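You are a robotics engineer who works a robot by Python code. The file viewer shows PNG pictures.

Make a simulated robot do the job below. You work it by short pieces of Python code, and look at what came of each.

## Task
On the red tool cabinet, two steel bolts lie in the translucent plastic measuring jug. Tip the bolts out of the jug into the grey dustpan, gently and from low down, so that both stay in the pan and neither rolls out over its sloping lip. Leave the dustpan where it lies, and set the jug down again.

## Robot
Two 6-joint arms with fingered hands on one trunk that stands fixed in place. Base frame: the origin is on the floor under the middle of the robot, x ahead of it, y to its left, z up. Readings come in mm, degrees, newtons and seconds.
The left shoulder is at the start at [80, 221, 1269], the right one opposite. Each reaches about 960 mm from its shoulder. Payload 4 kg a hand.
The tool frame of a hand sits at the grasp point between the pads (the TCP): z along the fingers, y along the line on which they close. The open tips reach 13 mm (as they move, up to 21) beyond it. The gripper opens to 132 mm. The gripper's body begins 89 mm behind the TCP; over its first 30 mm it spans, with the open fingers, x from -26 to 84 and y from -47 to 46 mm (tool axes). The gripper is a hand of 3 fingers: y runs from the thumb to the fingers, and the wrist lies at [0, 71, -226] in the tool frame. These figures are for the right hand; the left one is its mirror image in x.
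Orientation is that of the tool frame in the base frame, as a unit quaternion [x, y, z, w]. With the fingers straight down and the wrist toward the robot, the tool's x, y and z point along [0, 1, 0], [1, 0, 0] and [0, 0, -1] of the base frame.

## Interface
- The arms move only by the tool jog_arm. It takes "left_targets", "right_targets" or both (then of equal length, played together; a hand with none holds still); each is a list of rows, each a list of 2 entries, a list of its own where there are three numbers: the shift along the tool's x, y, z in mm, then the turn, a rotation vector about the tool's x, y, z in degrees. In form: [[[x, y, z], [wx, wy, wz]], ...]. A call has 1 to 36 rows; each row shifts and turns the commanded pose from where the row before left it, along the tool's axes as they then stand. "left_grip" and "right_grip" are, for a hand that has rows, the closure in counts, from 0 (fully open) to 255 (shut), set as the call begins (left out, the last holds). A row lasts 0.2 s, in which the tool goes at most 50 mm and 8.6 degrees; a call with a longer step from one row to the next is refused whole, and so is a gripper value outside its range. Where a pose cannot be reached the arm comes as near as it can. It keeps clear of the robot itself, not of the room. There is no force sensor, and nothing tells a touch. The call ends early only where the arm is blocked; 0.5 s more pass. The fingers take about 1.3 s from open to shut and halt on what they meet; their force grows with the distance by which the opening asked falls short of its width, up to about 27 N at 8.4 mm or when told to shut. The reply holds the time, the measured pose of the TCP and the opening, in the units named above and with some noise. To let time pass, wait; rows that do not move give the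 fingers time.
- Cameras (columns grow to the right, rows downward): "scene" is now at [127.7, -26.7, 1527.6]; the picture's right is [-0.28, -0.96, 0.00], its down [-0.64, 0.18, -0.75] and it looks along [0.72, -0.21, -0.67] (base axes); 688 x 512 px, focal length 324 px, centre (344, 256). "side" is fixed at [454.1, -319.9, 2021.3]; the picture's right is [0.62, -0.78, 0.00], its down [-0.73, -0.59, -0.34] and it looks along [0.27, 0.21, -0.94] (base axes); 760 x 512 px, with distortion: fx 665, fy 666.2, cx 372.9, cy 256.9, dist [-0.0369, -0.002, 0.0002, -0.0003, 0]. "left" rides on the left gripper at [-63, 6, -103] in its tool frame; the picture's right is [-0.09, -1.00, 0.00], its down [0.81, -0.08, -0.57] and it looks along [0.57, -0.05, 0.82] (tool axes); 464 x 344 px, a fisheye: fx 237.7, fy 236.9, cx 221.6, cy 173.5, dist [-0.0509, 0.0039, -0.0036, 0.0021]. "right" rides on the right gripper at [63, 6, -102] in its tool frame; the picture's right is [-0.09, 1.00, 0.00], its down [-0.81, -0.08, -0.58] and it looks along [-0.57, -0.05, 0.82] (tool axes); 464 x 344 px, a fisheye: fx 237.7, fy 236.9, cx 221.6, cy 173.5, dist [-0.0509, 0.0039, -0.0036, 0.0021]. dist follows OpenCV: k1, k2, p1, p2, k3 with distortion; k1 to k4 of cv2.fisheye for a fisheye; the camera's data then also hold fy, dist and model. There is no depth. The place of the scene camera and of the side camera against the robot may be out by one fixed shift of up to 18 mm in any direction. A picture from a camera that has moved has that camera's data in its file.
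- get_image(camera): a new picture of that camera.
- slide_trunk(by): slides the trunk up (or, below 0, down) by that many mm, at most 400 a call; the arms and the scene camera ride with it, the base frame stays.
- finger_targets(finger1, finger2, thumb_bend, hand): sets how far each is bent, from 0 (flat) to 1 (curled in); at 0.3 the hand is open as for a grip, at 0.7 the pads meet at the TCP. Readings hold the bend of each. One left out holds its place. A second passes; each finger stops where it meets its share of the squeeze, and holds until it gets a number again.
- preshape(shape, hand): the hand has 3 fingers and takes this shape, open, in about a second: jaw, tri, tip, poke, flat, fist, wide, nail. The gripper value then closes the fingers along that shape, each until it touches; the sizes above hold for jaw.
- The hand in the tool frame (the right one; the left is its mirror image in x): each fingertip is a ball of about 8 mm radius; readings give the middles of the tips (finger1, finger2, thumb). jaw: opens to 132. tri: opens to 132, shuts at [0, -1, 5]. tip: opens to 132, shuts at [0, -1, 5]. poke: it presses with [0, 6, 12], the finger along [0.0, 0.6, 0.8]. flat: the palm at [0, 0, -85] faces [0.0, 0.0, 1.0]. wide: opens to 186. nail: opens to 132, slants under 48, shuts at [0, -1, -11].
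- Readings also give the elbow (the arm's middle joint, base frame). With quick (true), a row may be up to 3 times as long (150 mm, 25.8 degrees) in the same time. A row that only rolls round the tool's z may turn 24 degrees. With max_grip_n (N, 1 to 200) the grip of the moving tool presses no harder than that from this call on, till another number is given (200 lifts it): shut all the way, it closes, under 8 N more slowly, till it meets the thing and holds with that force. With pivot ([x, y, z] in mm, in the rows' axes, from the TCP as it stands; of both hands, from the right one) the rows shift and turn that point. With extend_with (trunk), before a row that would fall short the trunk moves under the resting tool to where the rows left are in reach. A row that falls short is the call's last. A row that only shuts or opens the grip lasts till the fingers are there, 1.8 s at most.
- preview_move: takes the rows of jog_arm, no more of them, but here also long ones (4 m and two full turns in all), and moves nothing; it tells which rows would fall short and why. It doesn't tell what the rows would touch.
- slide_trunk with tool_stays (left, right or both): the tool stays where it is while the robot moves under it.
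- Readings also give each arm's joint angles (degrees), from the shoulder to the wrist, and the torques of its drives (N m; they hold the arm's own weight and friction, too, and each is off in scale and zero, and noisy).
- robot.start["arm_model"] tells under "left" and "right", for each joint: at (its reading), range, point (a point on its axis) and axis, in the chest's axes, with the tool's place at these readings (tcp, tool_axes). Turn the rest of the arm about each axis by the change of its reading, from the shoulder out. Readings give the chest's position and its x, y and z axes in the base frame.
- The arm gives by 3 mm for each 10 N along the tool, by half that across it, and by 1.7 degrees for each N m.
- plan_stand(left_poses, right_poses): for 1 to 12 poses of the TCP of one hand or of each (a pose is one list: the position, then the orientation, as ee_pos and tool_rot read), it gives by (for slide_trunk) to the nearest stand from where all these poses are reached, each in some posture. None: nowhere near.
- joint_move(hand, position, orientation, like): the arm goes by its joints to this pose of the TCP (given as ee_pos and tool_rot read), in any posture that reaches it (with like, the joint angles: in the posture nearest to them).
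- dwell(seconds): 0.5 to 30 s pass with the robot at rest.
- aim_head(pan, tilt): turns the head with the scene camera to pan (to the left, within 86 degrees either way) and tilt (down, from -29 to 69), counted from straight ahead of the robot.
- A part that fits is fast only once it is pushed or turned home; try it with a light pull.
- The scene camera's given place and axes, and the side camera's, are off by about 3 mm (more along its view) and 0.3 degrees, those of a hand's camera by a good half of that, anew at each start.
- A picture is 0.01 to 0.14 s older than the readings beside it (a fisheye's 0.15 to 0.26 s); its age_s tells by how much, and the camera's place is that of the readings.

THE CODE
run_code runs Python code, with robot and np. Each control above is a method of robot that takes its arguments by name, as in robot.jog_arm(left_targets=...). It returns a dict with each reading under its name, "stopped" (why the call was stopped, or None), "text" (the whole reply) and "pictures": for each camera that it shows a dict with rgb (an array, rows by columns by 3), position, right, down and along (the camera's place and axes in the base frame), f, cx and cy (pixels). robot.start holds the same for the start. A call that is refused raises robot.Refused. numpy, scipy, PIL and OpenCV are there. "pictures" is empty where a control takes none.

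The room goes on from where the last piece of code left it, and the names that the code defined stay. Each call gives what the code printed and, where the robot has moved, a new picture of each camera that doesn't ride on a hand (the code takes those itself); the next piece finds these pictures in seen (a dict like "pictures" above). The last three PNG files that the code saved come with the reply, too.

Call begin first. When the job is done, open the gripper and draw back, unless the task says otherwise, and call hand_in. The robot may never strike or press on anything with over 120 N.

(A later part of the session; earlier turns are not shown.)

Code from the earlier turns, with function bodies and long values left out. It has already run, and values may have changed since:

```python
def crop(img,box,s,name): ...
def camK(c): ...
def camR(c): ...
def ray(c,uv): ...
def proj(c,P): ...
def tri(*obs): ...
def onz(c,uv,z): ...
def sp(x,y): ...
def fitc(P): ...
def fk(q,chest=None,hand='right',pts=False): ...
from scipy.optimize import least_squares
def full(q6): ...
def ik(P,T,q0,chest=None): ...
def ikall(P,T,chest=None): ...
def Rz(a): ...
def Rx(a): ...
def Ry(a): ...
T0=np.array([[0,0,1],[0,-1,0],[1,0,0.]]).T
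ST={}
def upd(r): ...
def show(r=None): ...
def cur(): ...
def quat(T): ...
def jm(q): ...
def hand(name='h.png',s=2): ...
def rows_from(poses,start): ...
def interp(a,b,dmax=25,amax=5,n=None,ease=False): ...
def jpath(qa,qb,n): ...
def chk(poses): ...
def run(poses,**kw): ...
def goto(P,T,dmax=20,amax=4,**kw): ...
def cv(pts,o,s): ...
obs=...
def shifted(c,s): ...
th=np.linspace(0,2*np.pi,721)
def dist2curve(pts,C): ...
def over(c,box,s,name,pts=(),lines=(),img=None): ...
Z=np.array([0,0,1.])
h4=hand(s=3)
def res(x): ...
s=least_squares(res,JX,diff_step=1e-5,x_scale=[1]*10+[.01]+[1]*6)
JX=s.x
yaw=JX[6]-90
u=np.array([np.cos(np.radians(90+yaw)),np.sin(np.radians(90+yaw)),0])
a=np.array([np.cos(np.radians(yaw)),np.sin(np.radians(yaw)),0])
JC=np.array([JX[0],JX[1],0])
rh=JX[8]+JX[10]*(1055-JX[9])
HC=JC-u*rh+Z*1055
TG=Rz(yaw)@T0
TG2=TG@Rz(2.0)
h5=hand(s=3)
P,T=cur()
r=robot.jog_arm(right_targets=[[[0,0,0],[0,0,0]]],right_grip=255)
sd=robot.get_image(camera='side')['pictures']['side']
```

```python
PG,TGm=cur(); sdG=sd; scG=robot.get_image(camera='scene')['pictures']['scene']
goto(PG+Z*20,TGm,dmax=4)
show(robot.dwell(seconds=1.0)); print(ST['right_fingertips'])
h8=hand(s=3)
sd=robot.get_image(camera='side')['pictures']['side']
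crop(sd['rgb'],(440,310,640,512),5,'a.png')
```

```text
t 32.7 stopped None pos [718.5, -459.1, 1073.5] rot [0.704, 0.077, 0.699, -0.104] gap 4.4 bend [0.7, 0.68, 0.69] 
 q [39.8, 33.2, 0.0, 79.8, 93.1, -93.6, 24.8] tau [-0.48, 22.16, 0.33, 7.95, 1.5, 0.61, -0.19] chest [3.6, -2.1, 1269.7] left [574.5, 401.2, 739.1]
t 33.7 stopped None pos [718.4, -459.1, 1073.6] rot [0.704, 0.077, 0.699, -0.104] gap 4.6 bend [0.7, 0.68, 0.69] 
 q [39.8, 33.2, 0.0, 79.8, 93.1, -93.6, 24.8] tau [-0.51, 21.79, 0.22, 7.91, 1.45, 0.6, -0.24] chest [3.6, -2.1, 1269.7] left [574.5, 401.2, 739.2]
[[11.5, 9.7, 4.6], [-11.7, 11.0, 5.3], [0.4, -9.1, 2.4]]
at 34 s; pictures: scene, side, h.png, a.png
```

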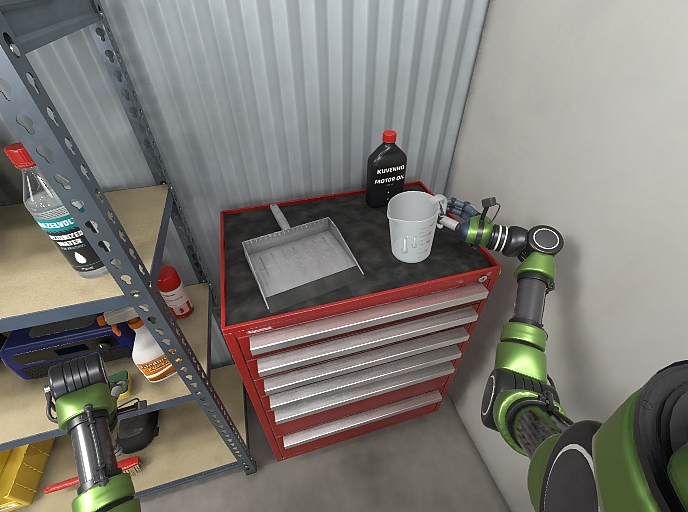

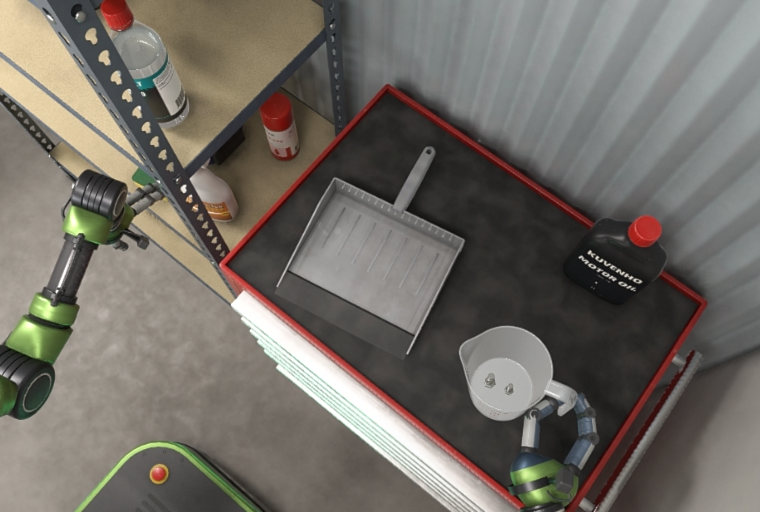

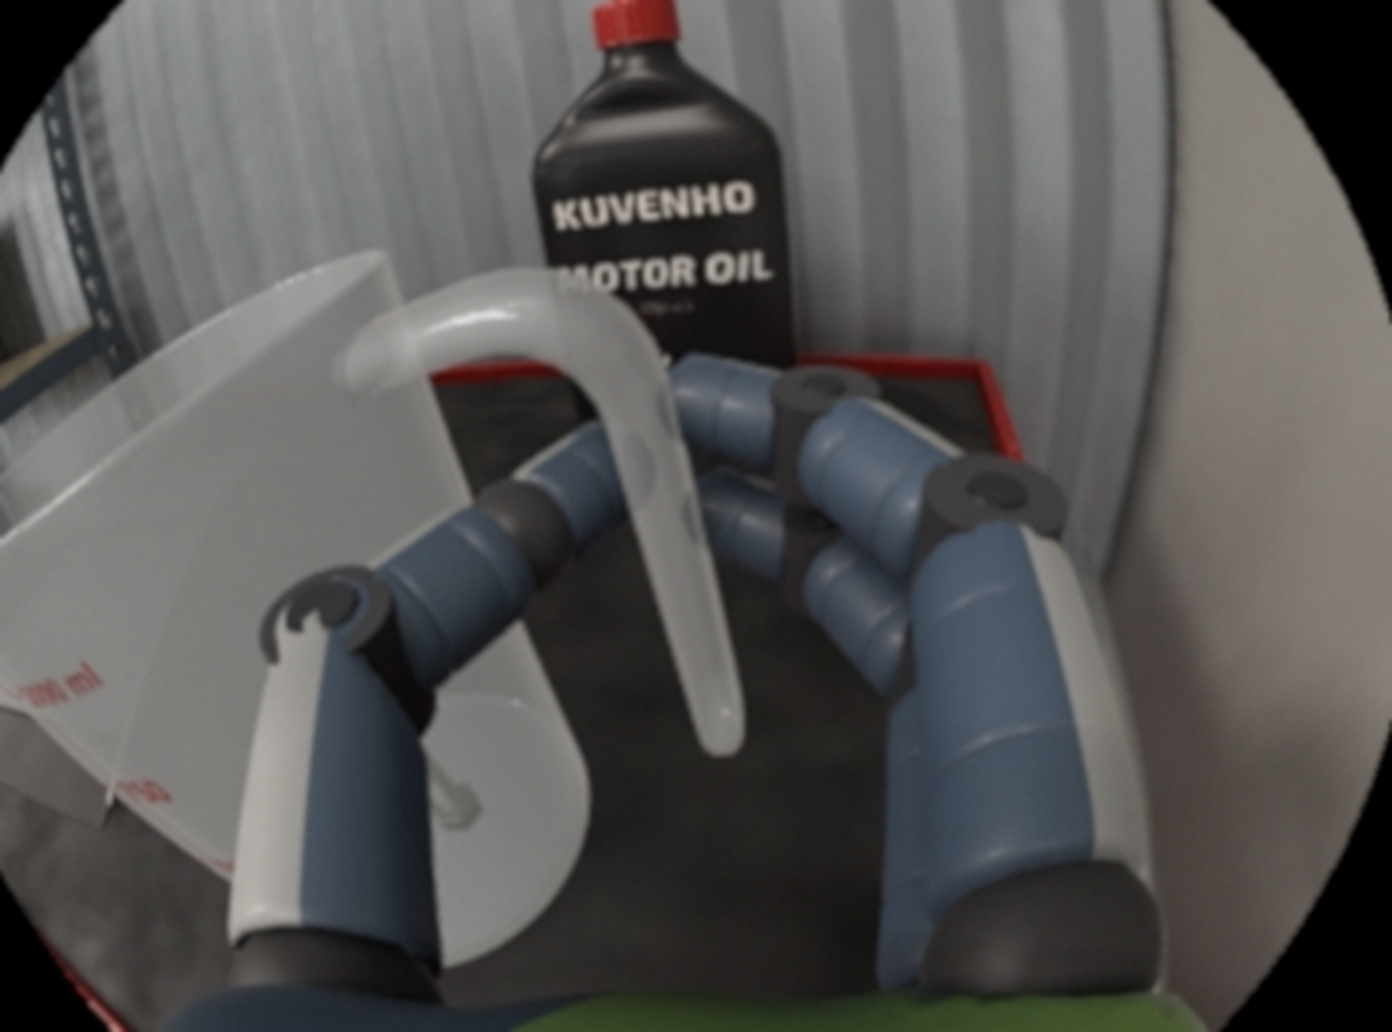

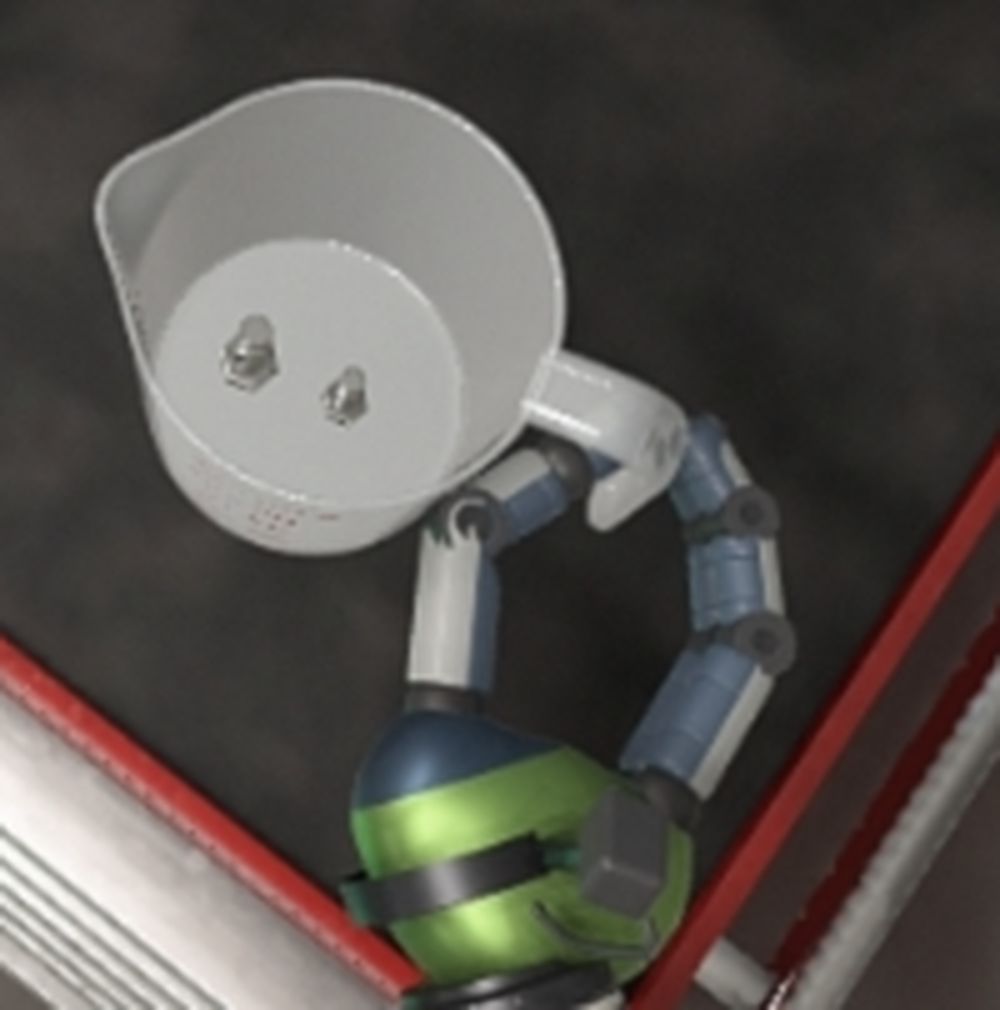

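```python
goto(PG,TGm,dmax=3)
show(robot.dwell(seconds=0.5))
h9=hand('b.png',s=2)
r=robot.jog_arm(right_targets=[[[0,0,0],[0,0,0]]],right_grip=210); show(r)
show(robot.dwell(seconds=0.5))
h10=hand(s=2)
sd=robot.get_image(camera='side')['pictures']['side']
crop(sd['rgb'],(440,310,640,512),5,'a.png')
```

```text
t 36.1 stopped None pos [719.5, -458.0, 1057.2] rot [0.701, 0.076, 0.702, -0.104] gap 4.5 bend [0.69, 0.69, 0.69] 
 q [39.8, 32.7, 0.0, 77.3, 93.2, -93.6, 21.6] tau [-1.33, 19.8, 0.21, 7.56, 0.94, 0.19, -0.25] chest [3.3, -2.1, 1269.7] left [574.4, 401.3, 739.2]
t 36.6 stopped None pos [719.5, -457.8, 1057.1] rot [0.701, 0.076, 0.702, -0.104] gap 4.5 bend [0.69, 0.69, 0.69] 
 q [39.8, 32.7, 0.0, 77.3, 93.2, -93.6, 21.6] tau [-0.75, 20.22, 0.32, 7.29, 0.97, 0.12, -0.23] chest [3.4, -2.1, 1269.7] left [574.4, 401.3, 739.2]
t 38.2 stopped None pos [719.4, -457.6, 1057.2] rot [0.701, 0.078, 0.702, -0.104] gap 26.0 bend [0.63, 0.63, 0.61] 
 q [39.8, 32.7, 0.0, 77.3, 93.1, -93.7, 21.5] tau [-0.78, 19.99, 0.26, 7.45, 0.95, 0.39, -0.17] chest [3.3, -2.0, 1269.7] left [574.4, 401.3, 739.2]
t 38.7 stopped None pos [719.4, -457.6, 1057.2] rot [0.701, 0.077, 0.702, -0.103] gap 23.4 bend [0.63, 0.63, 0.62] 
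 q [39.8, 32.7, 0.0, 77.4, 93.1, -93.6, 21.5] tau [-0.43, 20.22, 0.26, 7.26, 0.96, 0.32, -0.2] chest [3.3, -2.0, 1269.7] left [574.4, 401.3, 739.2]
at 39 s; pictures: scene, side, b.png, h.png, a.png
```

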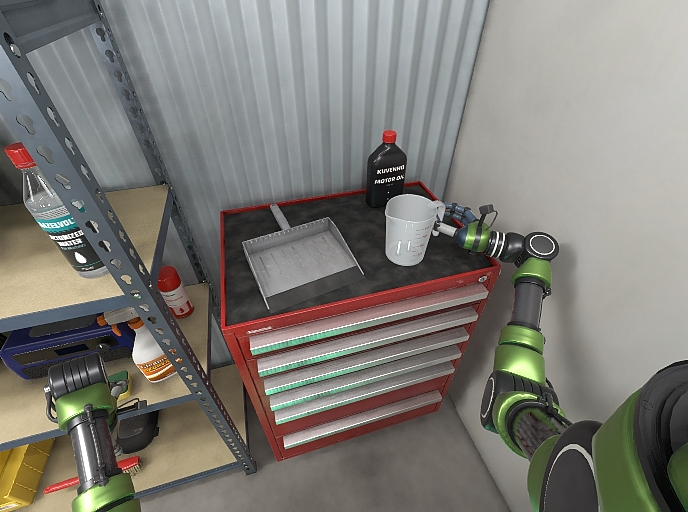

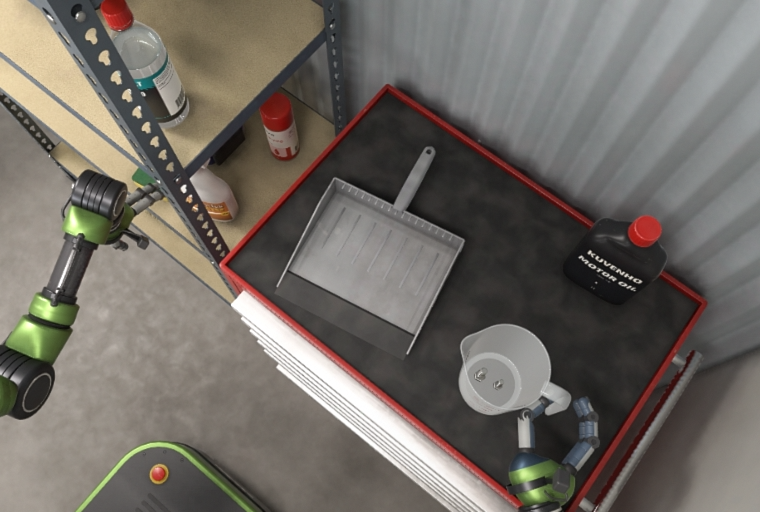

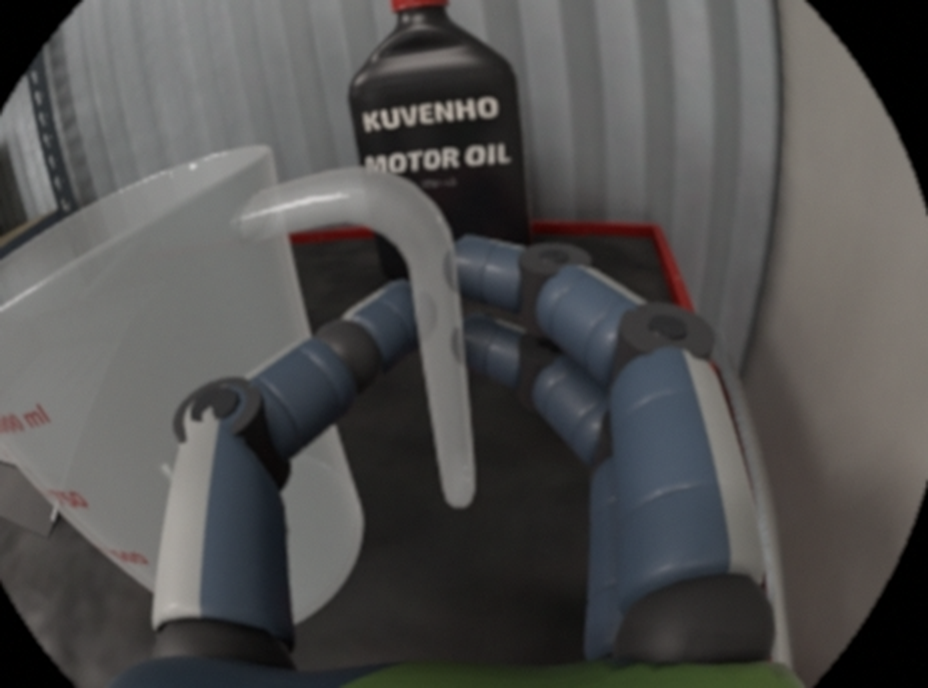

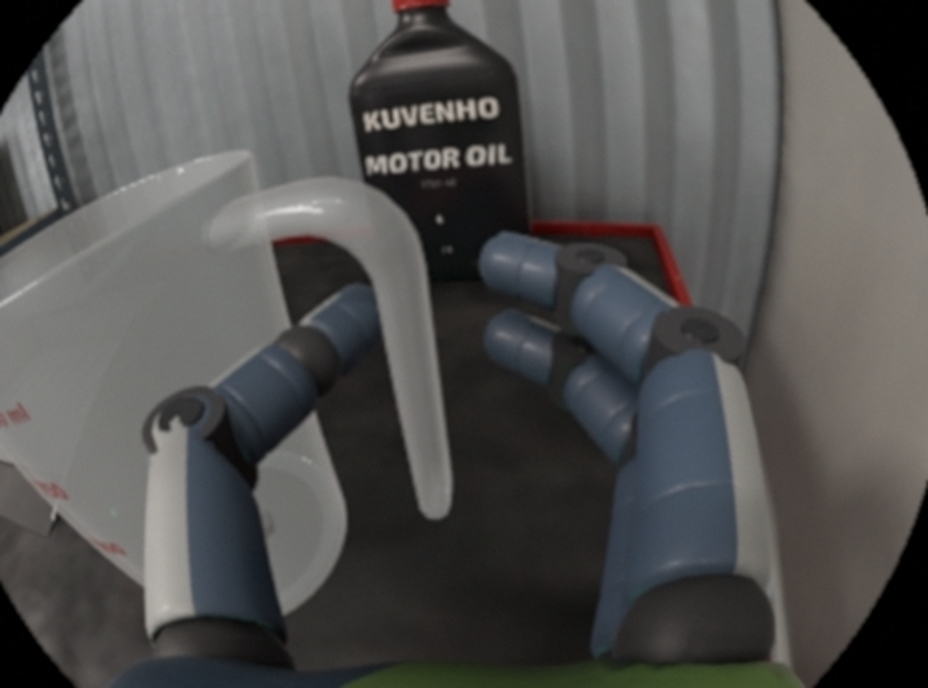

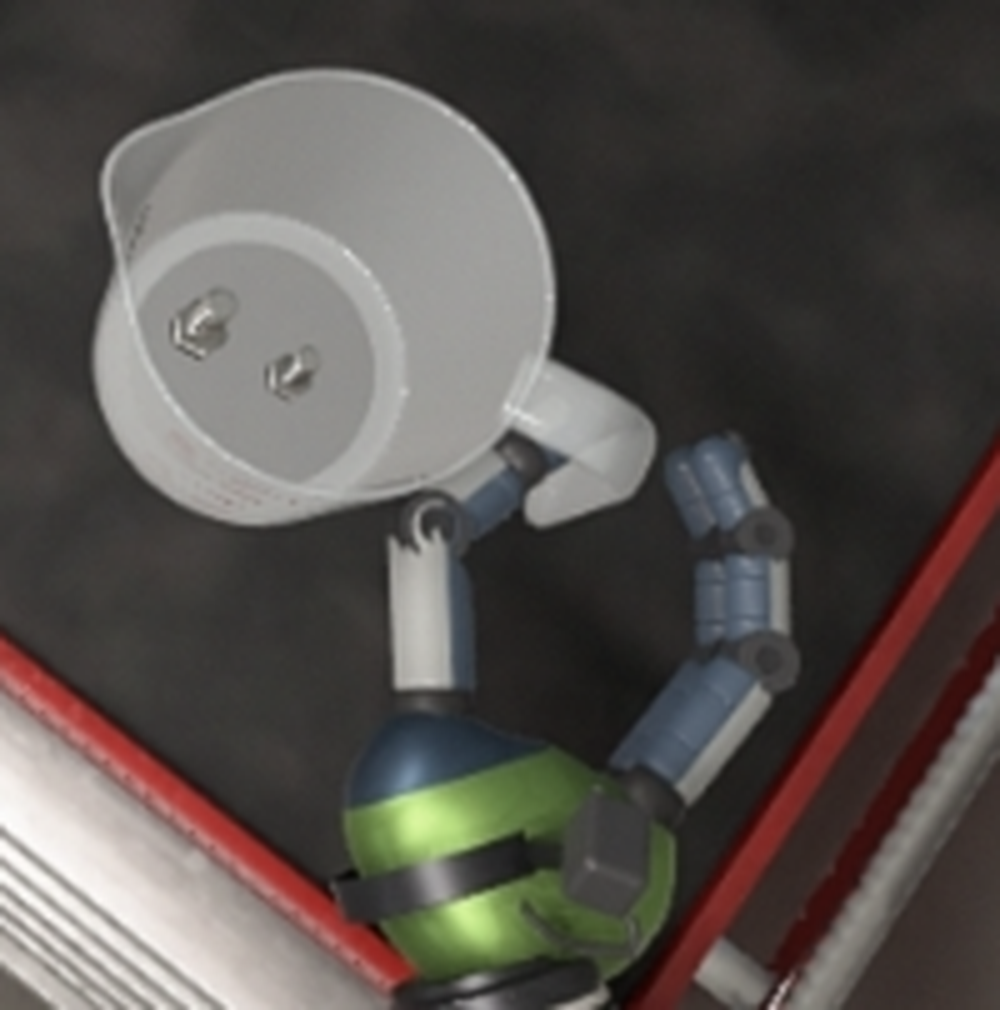

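```python
rows=[[[0,-1.5,-2.5],[0,0,0]],[[0,-1.5,-3],[0,0,0]],[[0,-1.5,-4],[0,0,0]],[[0,-1,-6],[0,0,0]],[[0,-.5,-8],[0,0,0]]]+[[[0,0,-12],[0,0,0]]]*7
show(robot.jog_arm(right_targets=rows))
sd=robot.get_image(camera='side')['pictures']['side']
crop(sd['rgb'],(440,310,640,512),5,'a.png')
```

```text
t 41.5 stopped None pos [613.8, -481.1, 1057.7] rot [0.701, 0.077, 0.702, -0.103] gap 23.2 bend [0.63, 0.63, 0.62] 
 q [49.2, 23.3, 0.0, 92.5, 97.7, -101.7, 28.1] tau [-0.16, 16.93, 0.22, 6.96, 1.03, 0.34, -0.18] chest [2.0, -0.8, 1269.2] left [573.6, 400.1, 739.0]
at 41 s; pictures: scene, side, a.png
```

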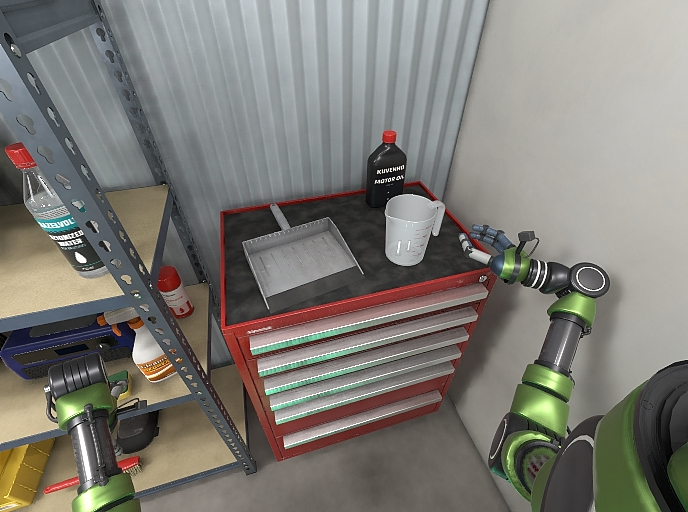

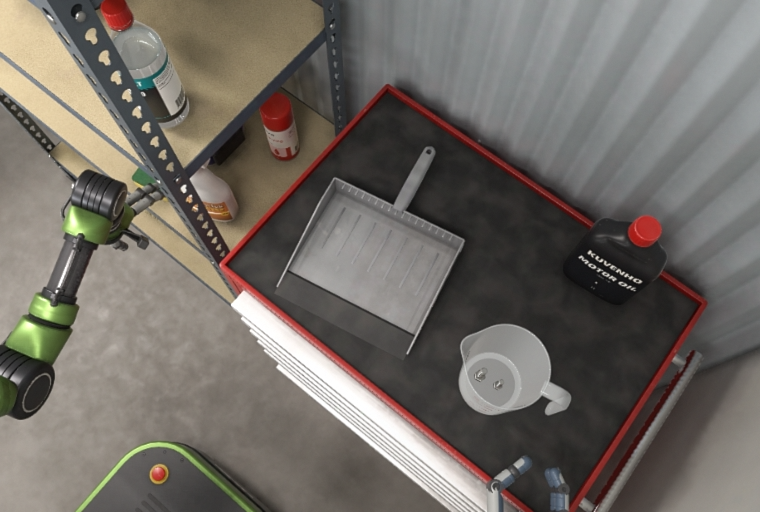

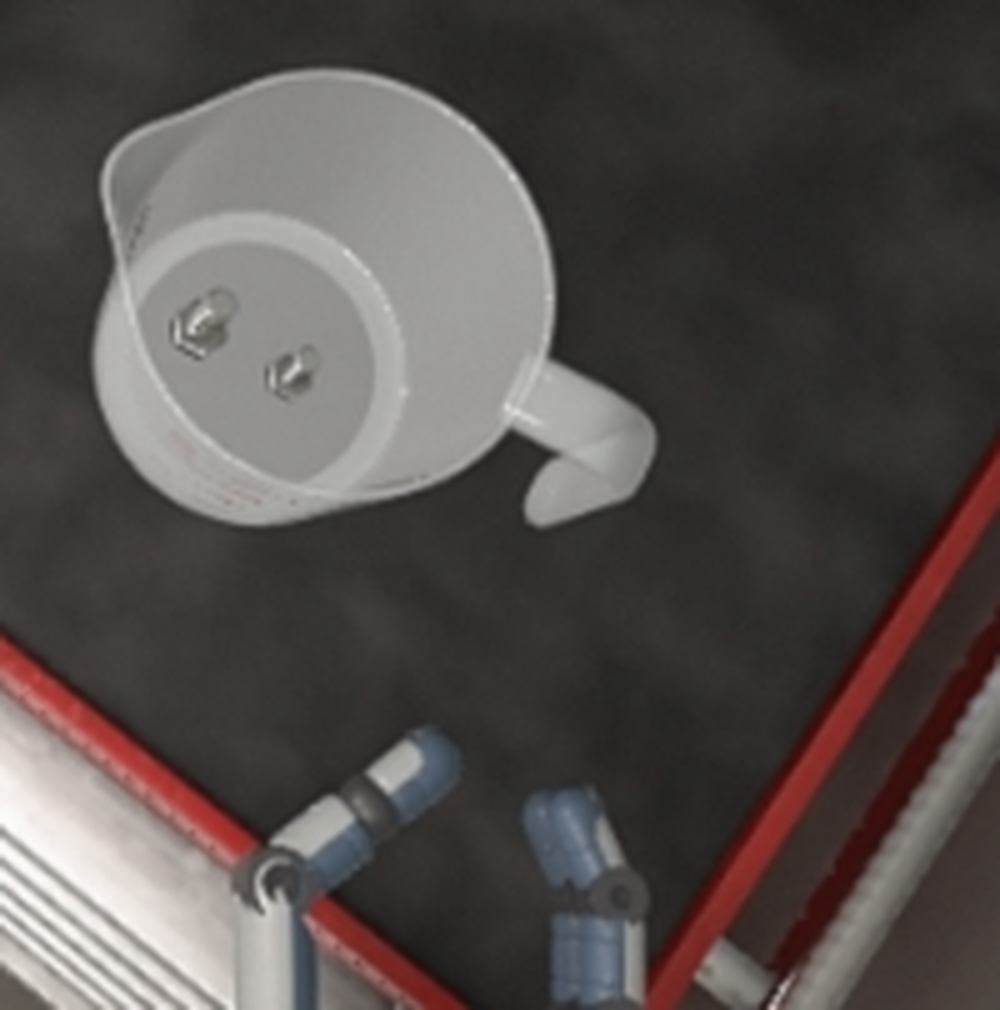

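```python
JC_start=JC.copy(); yaw_start=yaw
def setjug(c,y):
    global JC,yaw,u,a,TG
    JC=np.array([c[0],c[1],0.]);yaw=y
    u=np.array([np.cos(np.radians(90+yaw)),np.sin(np.radians(90+yaw)),0]); a=np.array([np.cos(np.radians(yaw)),np.sin(np.radians(yaw)),0]);TG=Rz(yaw)@T0
setjug((694.5,-358.5),11.3)
tgt=JC+Z*1043-a*95
chk(interp(cur(),(tgt,TG)))
goto(tgt,TG,dmax=15)
show(robot.jog_arm(right_targets=[[[0,0,0],[0,0,0]]],right_grip=8))
show(robot.dwell(seconds=0.5)); print(ST['right_fingertips'])
def jugwire(C,R,r0=51,r1=58.3,H=142.5):
    # C base centre, R columns: spout dir, side, up
    t=np.linspace(0,2*np.pi,73)
    L=[np.c_[r0*np.cos(t),r0*np.sin(t),0*t]]
    rr=r1+13*np.clip(1-np.abs((t+np.pi)%(2*np.pi)-np.pi)/0.5,0,1)**1.2
    L.append(np.c_[rr*np.cos(t),rr*np.sin(t),0*t+H])
    L.append(np.array([[-57,0,132],[-85,0,132],[-97,0,118],[-93.6,0,26.]]))
    return [l@R.T+C for l in L]
RJ=np.array([u,np.cross(Z,u),Z]).T
h11=hand(s=3)
over(h11,(0,0,464,344),3,'h.png',lines=jugwire(JC+Z*964.5,RJ))
sd=robot.get_image(camera='side')['pictures']['side']
SH_side=JX[11:14]+JX[14:17]; SH_scene=JX[11:14]-JX[14:17]
P,T=cur()
over(shifted(sd,SH_side),(400,310,600,512),5,'a.png',np.array(ST['right_fingertips'])@T.T+P,lines=jugwire(JC+Z*964.5,RJ))
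```

```text
q [  48.   20.    0.   96.   96. -100.   29.] e 0.0 elb [ 190. -345.  931.] wr [ 407. -583. 1052.]
  q [ 46.  18.   0. 100.  95. -98.  29.] e 0.0 elb [ 182. -329.  923.] wr [ 403. -560. 1049.]
  q [ 44.  15.   0. 104.  94. -96.  30.] e 0.0 elb [ 172. -314.  916.] wr [ 400. -537. 1047.]
  q [ 43.  12.   0. 107.  93. -94.  30.] e 0.0 elb [ 163. -299.  910.] wr [ 396. -514. 1045.]
  q [ 41.   9.   0. 111.  91. -92.  30.] e 0.0 elb [ 152. -285.  905.] wr [ 392. -491. 1043.]
  q [ 41.   9.   0. 111.  91. -92.  30.] e 0.0 elb [ 152. -285.  905.] wr [ 392. -491. 1043.]
t 44.7 stopped None pos [602.3, -376.8, 1042.7] rot [0.705, 0.069, 0.703, -0.068] gap 23.2 bend [0.63, 0.63, 0.62] 
 q [40.7, 9.1, 0.0, 111.0, 90.8, -91.6, 30.1] tau [-0.07, 13.14, 0.23, 6.61, 0.98, 0.41, -0.25] chest [2.0, -0.3, 1269.2] left [573.7, 400.4, 738.8]
t 45.9 stopped None pos [602.4, -376.9, 1042.9] rot [0.705, 0.069, 0.703, -0.068] gap 127.1 bend [0.32, 0.32, 0.32] 
 q [40.7, 9.2, 0.0, 111.0, 90.8, -91.6, 30.1] tau [-0.46, 12.94, 0.3, 6.93, 0.91, 0.48, -0.19] chest [2.0, -0.3, 1269.2] left [573.7, 400.4, 738.8]
t 46.4 stopped None pos [602.4, -376.9, 1042.9] rot [0.705, 0.069, 0.703, -0.068] gap 127.8 bend [0.32, 0.32, 0.31] 
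 q [40.7, 9.2, 0.0, 111.0, 90.8, -91.6, 30.1] tau [-0.54, 12.47, 0.21, 6.86, 0.9, 0.47, -0.2] chest [2.0, -0.3, 1269.2] left [573.7, 400.4, 738.8]
[[11.4, 71.8, 5.2], [-12.1, 71.3, 6.6], [-0.2, -73.4, 3.8]]
at 46 s; pictures: scene, side, h.png, a.png
```

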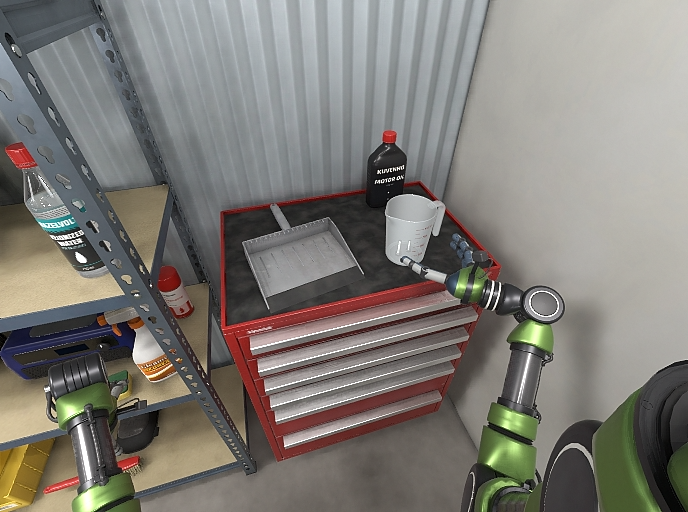

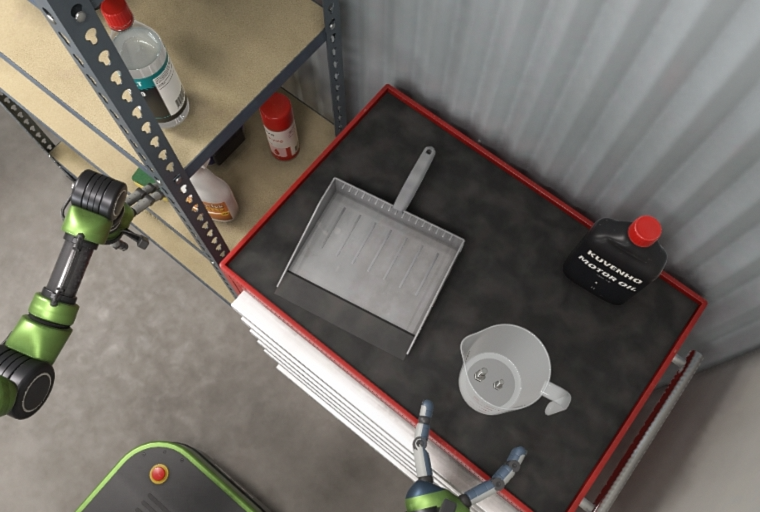

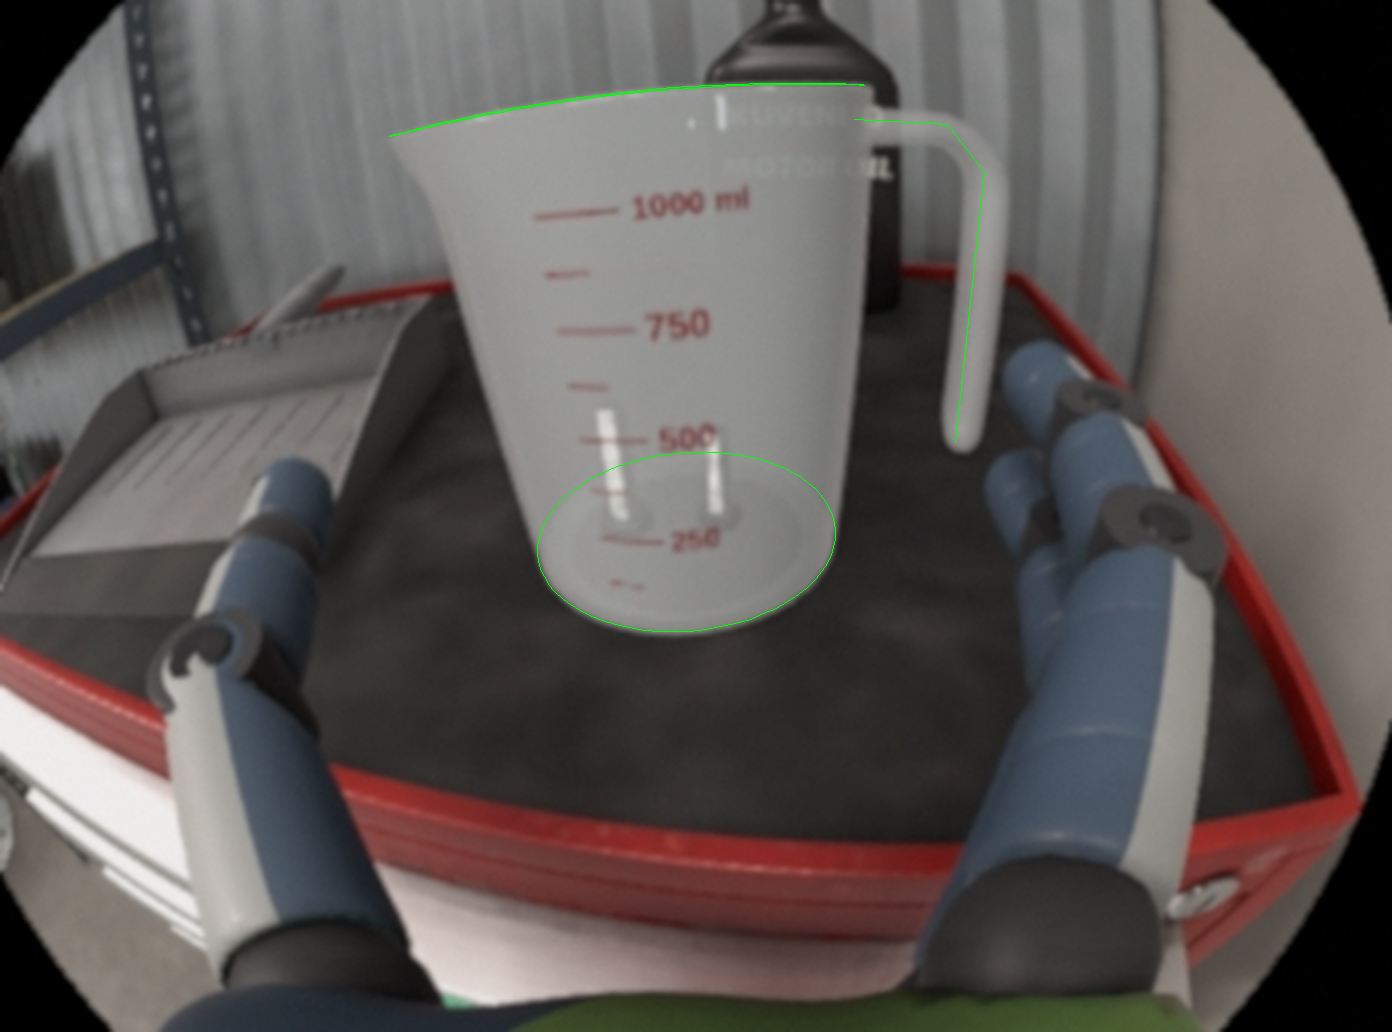

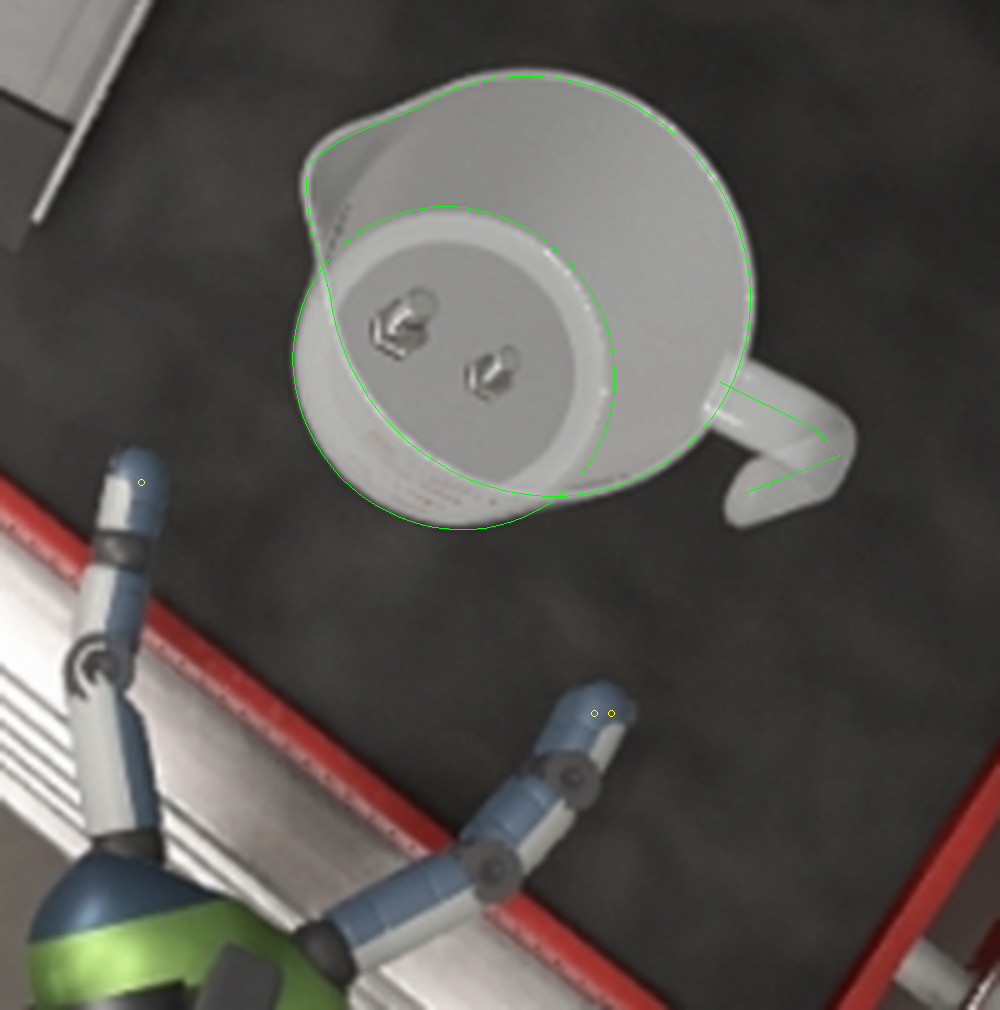

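```python
goto(JC+Z*1043-a*30-u*0.5,TG,dmax=10)
robot.dwell(seconds=0.5)
hand('b.png',s=2)
goto(JC+Z*1043+a*4-u*0.5,TG,dmax=6)
robot.dwell(seconds=0.5)
h12=hand(s=2)
sd=robot.get_image(camera='side')['pictures']['side']
P,T=cur()
over(shifted(sd,SH_side),(400,310,600,512),5,'a.png',np.array(ST['right_fingertips'])@T.T+P,lines=jugwire(JC+Z*964.5,RJ))
```

```text
t 48.9 stopped None pos [665.0, -365.9, 1041.2] rot [0.702, 0.072, 0.705, -0.071] gap 127.8 bend [0.32, 0.32, 0.31] 
 q [34.5, 15.4, 0.0, 102.3, 88.3, -86.5, 27.3] tau [-0.19, 15.19, 0.25, 7.21, 0.97, 0.35, -0.14] chest [2.3, -0.3, 1269.2] left [573.7, 400.4, 738.7]
t 51.5 stopped None pos [698.2, -357.7, 1044.0] rot [0.703, 0.068, 0.704, -0.069] gap 127.8 bend [0.32, 0.32, 0.31] 
 q [31.4, 18.6, 0.0, 97.9, 86.7, -83.3, 26.5] tau [-0.97, 16.68, 0.14, 7.03, 0.84, 0.5, -0.18] chest [2.4, -0.3, 1269.2] left [573.7, 400.4, 738.8]
at 52 s; pictures: scene, side, b.png, h.png, a.png
```

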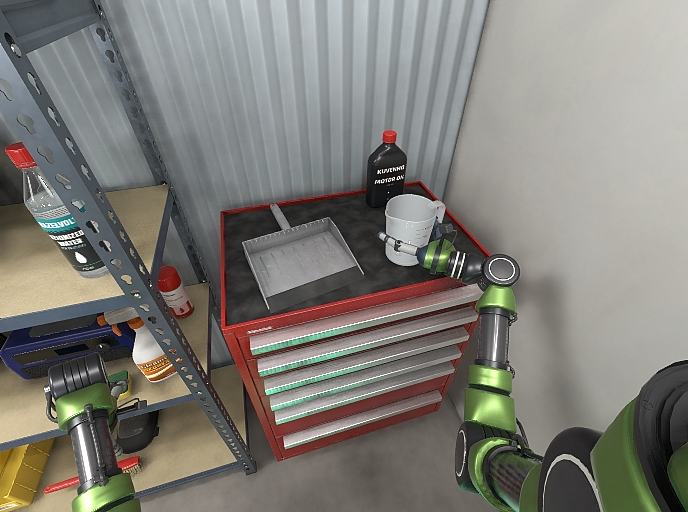

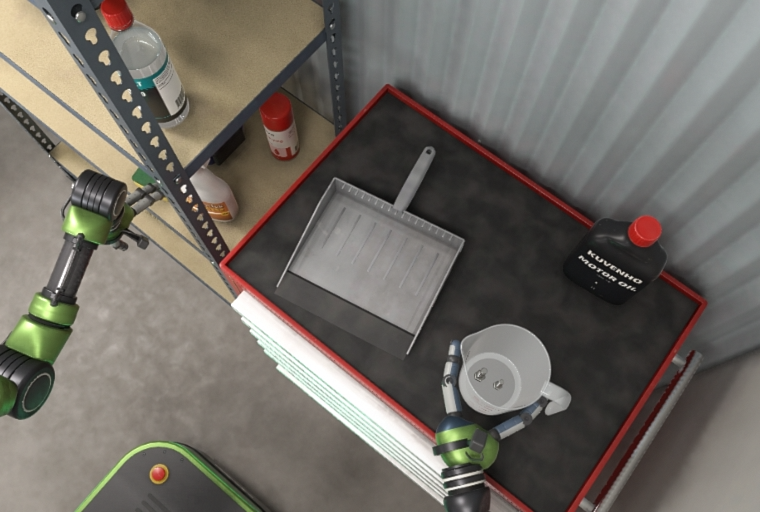

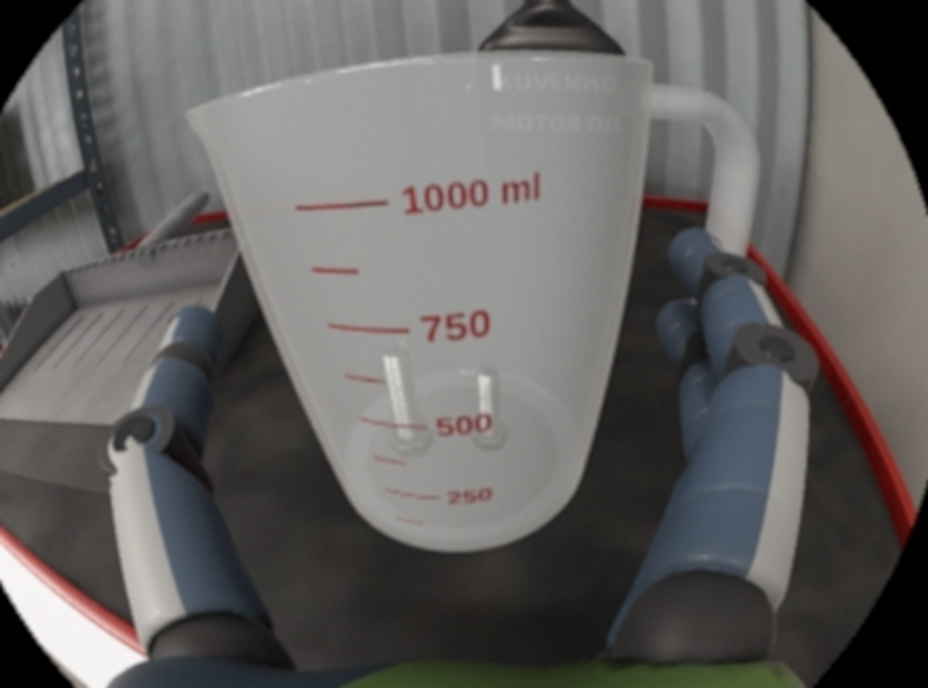

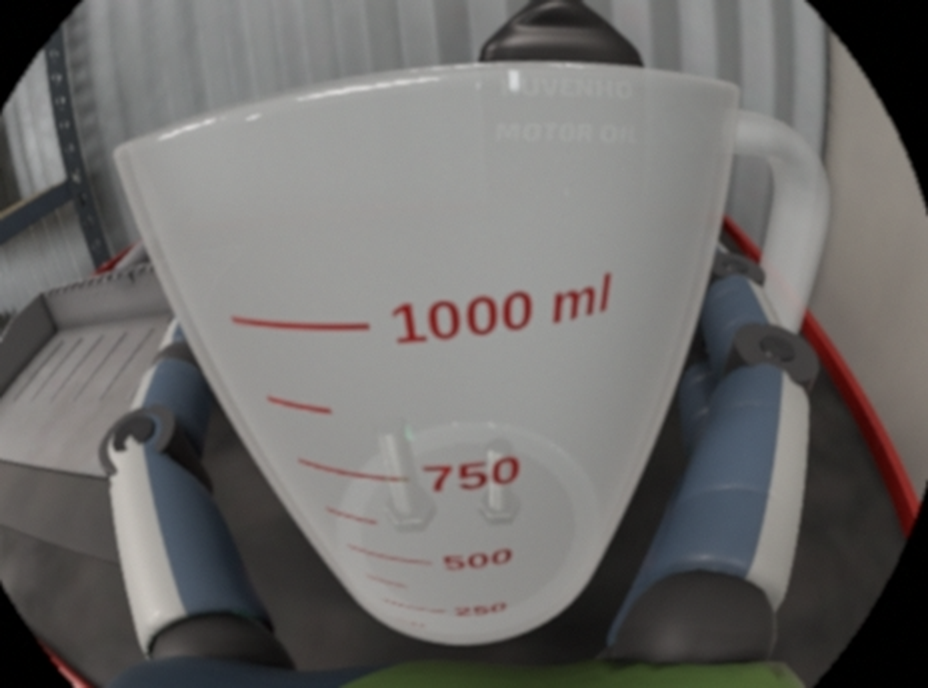

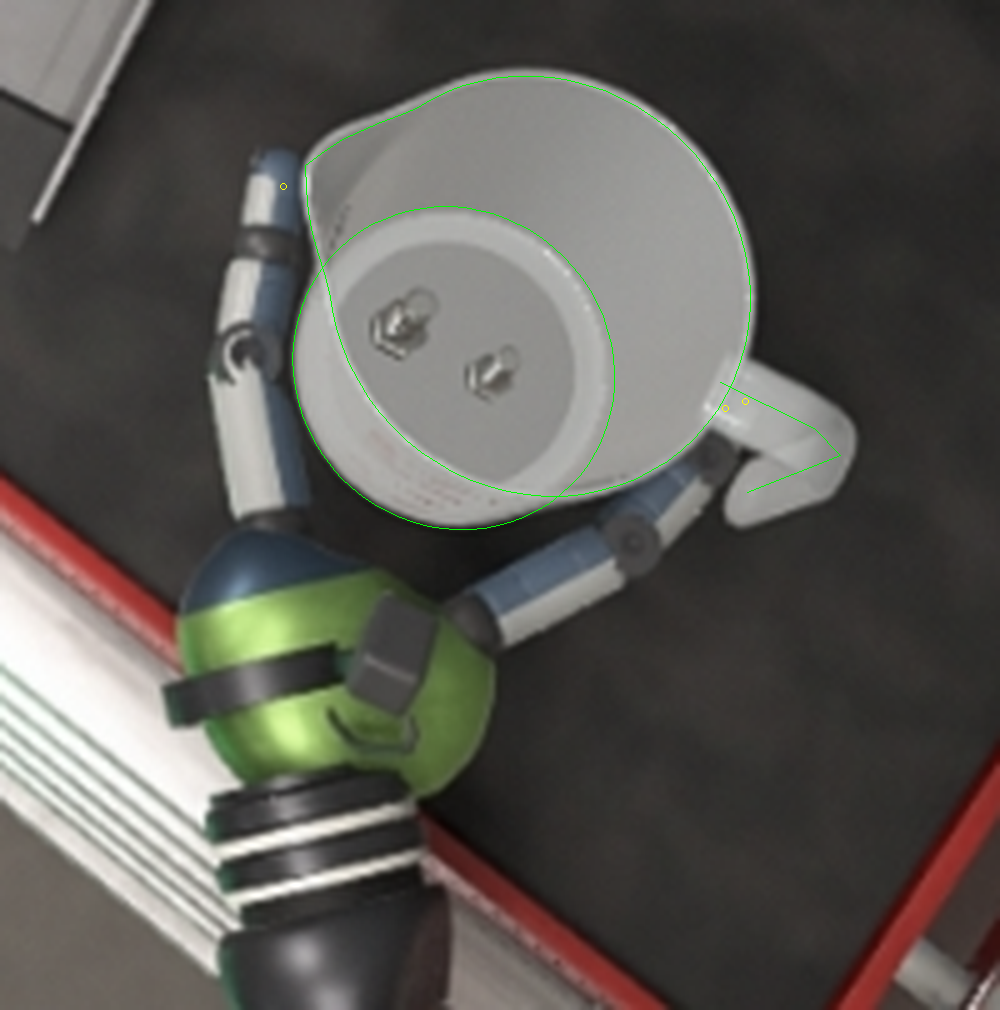

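```python
show(robot.jog_arm(right_targets=[[[0,0,0],[0,0,0]]],right_grip=255,max_grip_n=7))
show(robot.jog_arm(right_targets=[[[0,0,0],[0,0,0]]]*3,right_grip=255,max_grip_n=25))
show(robot.dwell(seconds=0.7)); print(ST['right_fingertips'])
h13=hand('b.png',s=2)
PG,TGm=cur()
sdG=robot.get_image(camera='side')['pictures']['side']
over(shifted(sdG,SH_side),(400,310,600,512),5,'a.png',np.array(ST['right_fingertips'])@TGm.T+PG,lines=jugwire(JC+Z*964.5,RJ))
```

```text
t 53.2 stopped None pos [698.5, -357.9, 1044.1] rot [0.703, 0.068, 0.704, -0.069] gap 118.0 bend [0.35, 0.37, 0.32] 
 q [31.4, 18.7, 0.0, 97.9, 86.7, -83.3, 26.5] tau [-0.67, 15.98, 0.27, 7.54, 0.9, 0.39, -0.15] chest [2.5, -0.4, 1269.2] left [573.8, 400.3, 738.8]
t 54.0 stopped None pos [698.6, -357.7, 1044.0] rot [0.703, 0.069, 0.704, -0.068] gap 115.0 bend [0.37, 0.38, 0.34] 
 q [31.4, 18.7, 0.0, 97.9, 86.6, -83.2, 26.5] tau [-0.26, 16.79, 0.21, 7.18, 1.0, 0.44, -0.25] chest [3.3, -0.8, 1268.8] left [573.8, 400.4, 738.7]
t 54.7 stopped None pos [698.6, -357.8, 1044.0] rot [0.703, 0.069, 0.704, -0.068] gap 114.6 bend [0.37, 0.38, 0.34] 
 q [31.4, 18.7, 0.0, 97.9, 86.7, -83.3, 26.4] tau [-0.3, 16.49, 0.23, 7.52, 1.05, 0.45, -0.24] chest [3.3, -0.8, 1268.8] left [573.8, 400.4, 738.7]
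[[12.4, 62.8, 5.5], [-13.1, 60.7, 5.9], [-0.3, -66.3, 5.0]]
at 55 s; pictures: scene, side, b.png, a.png
```

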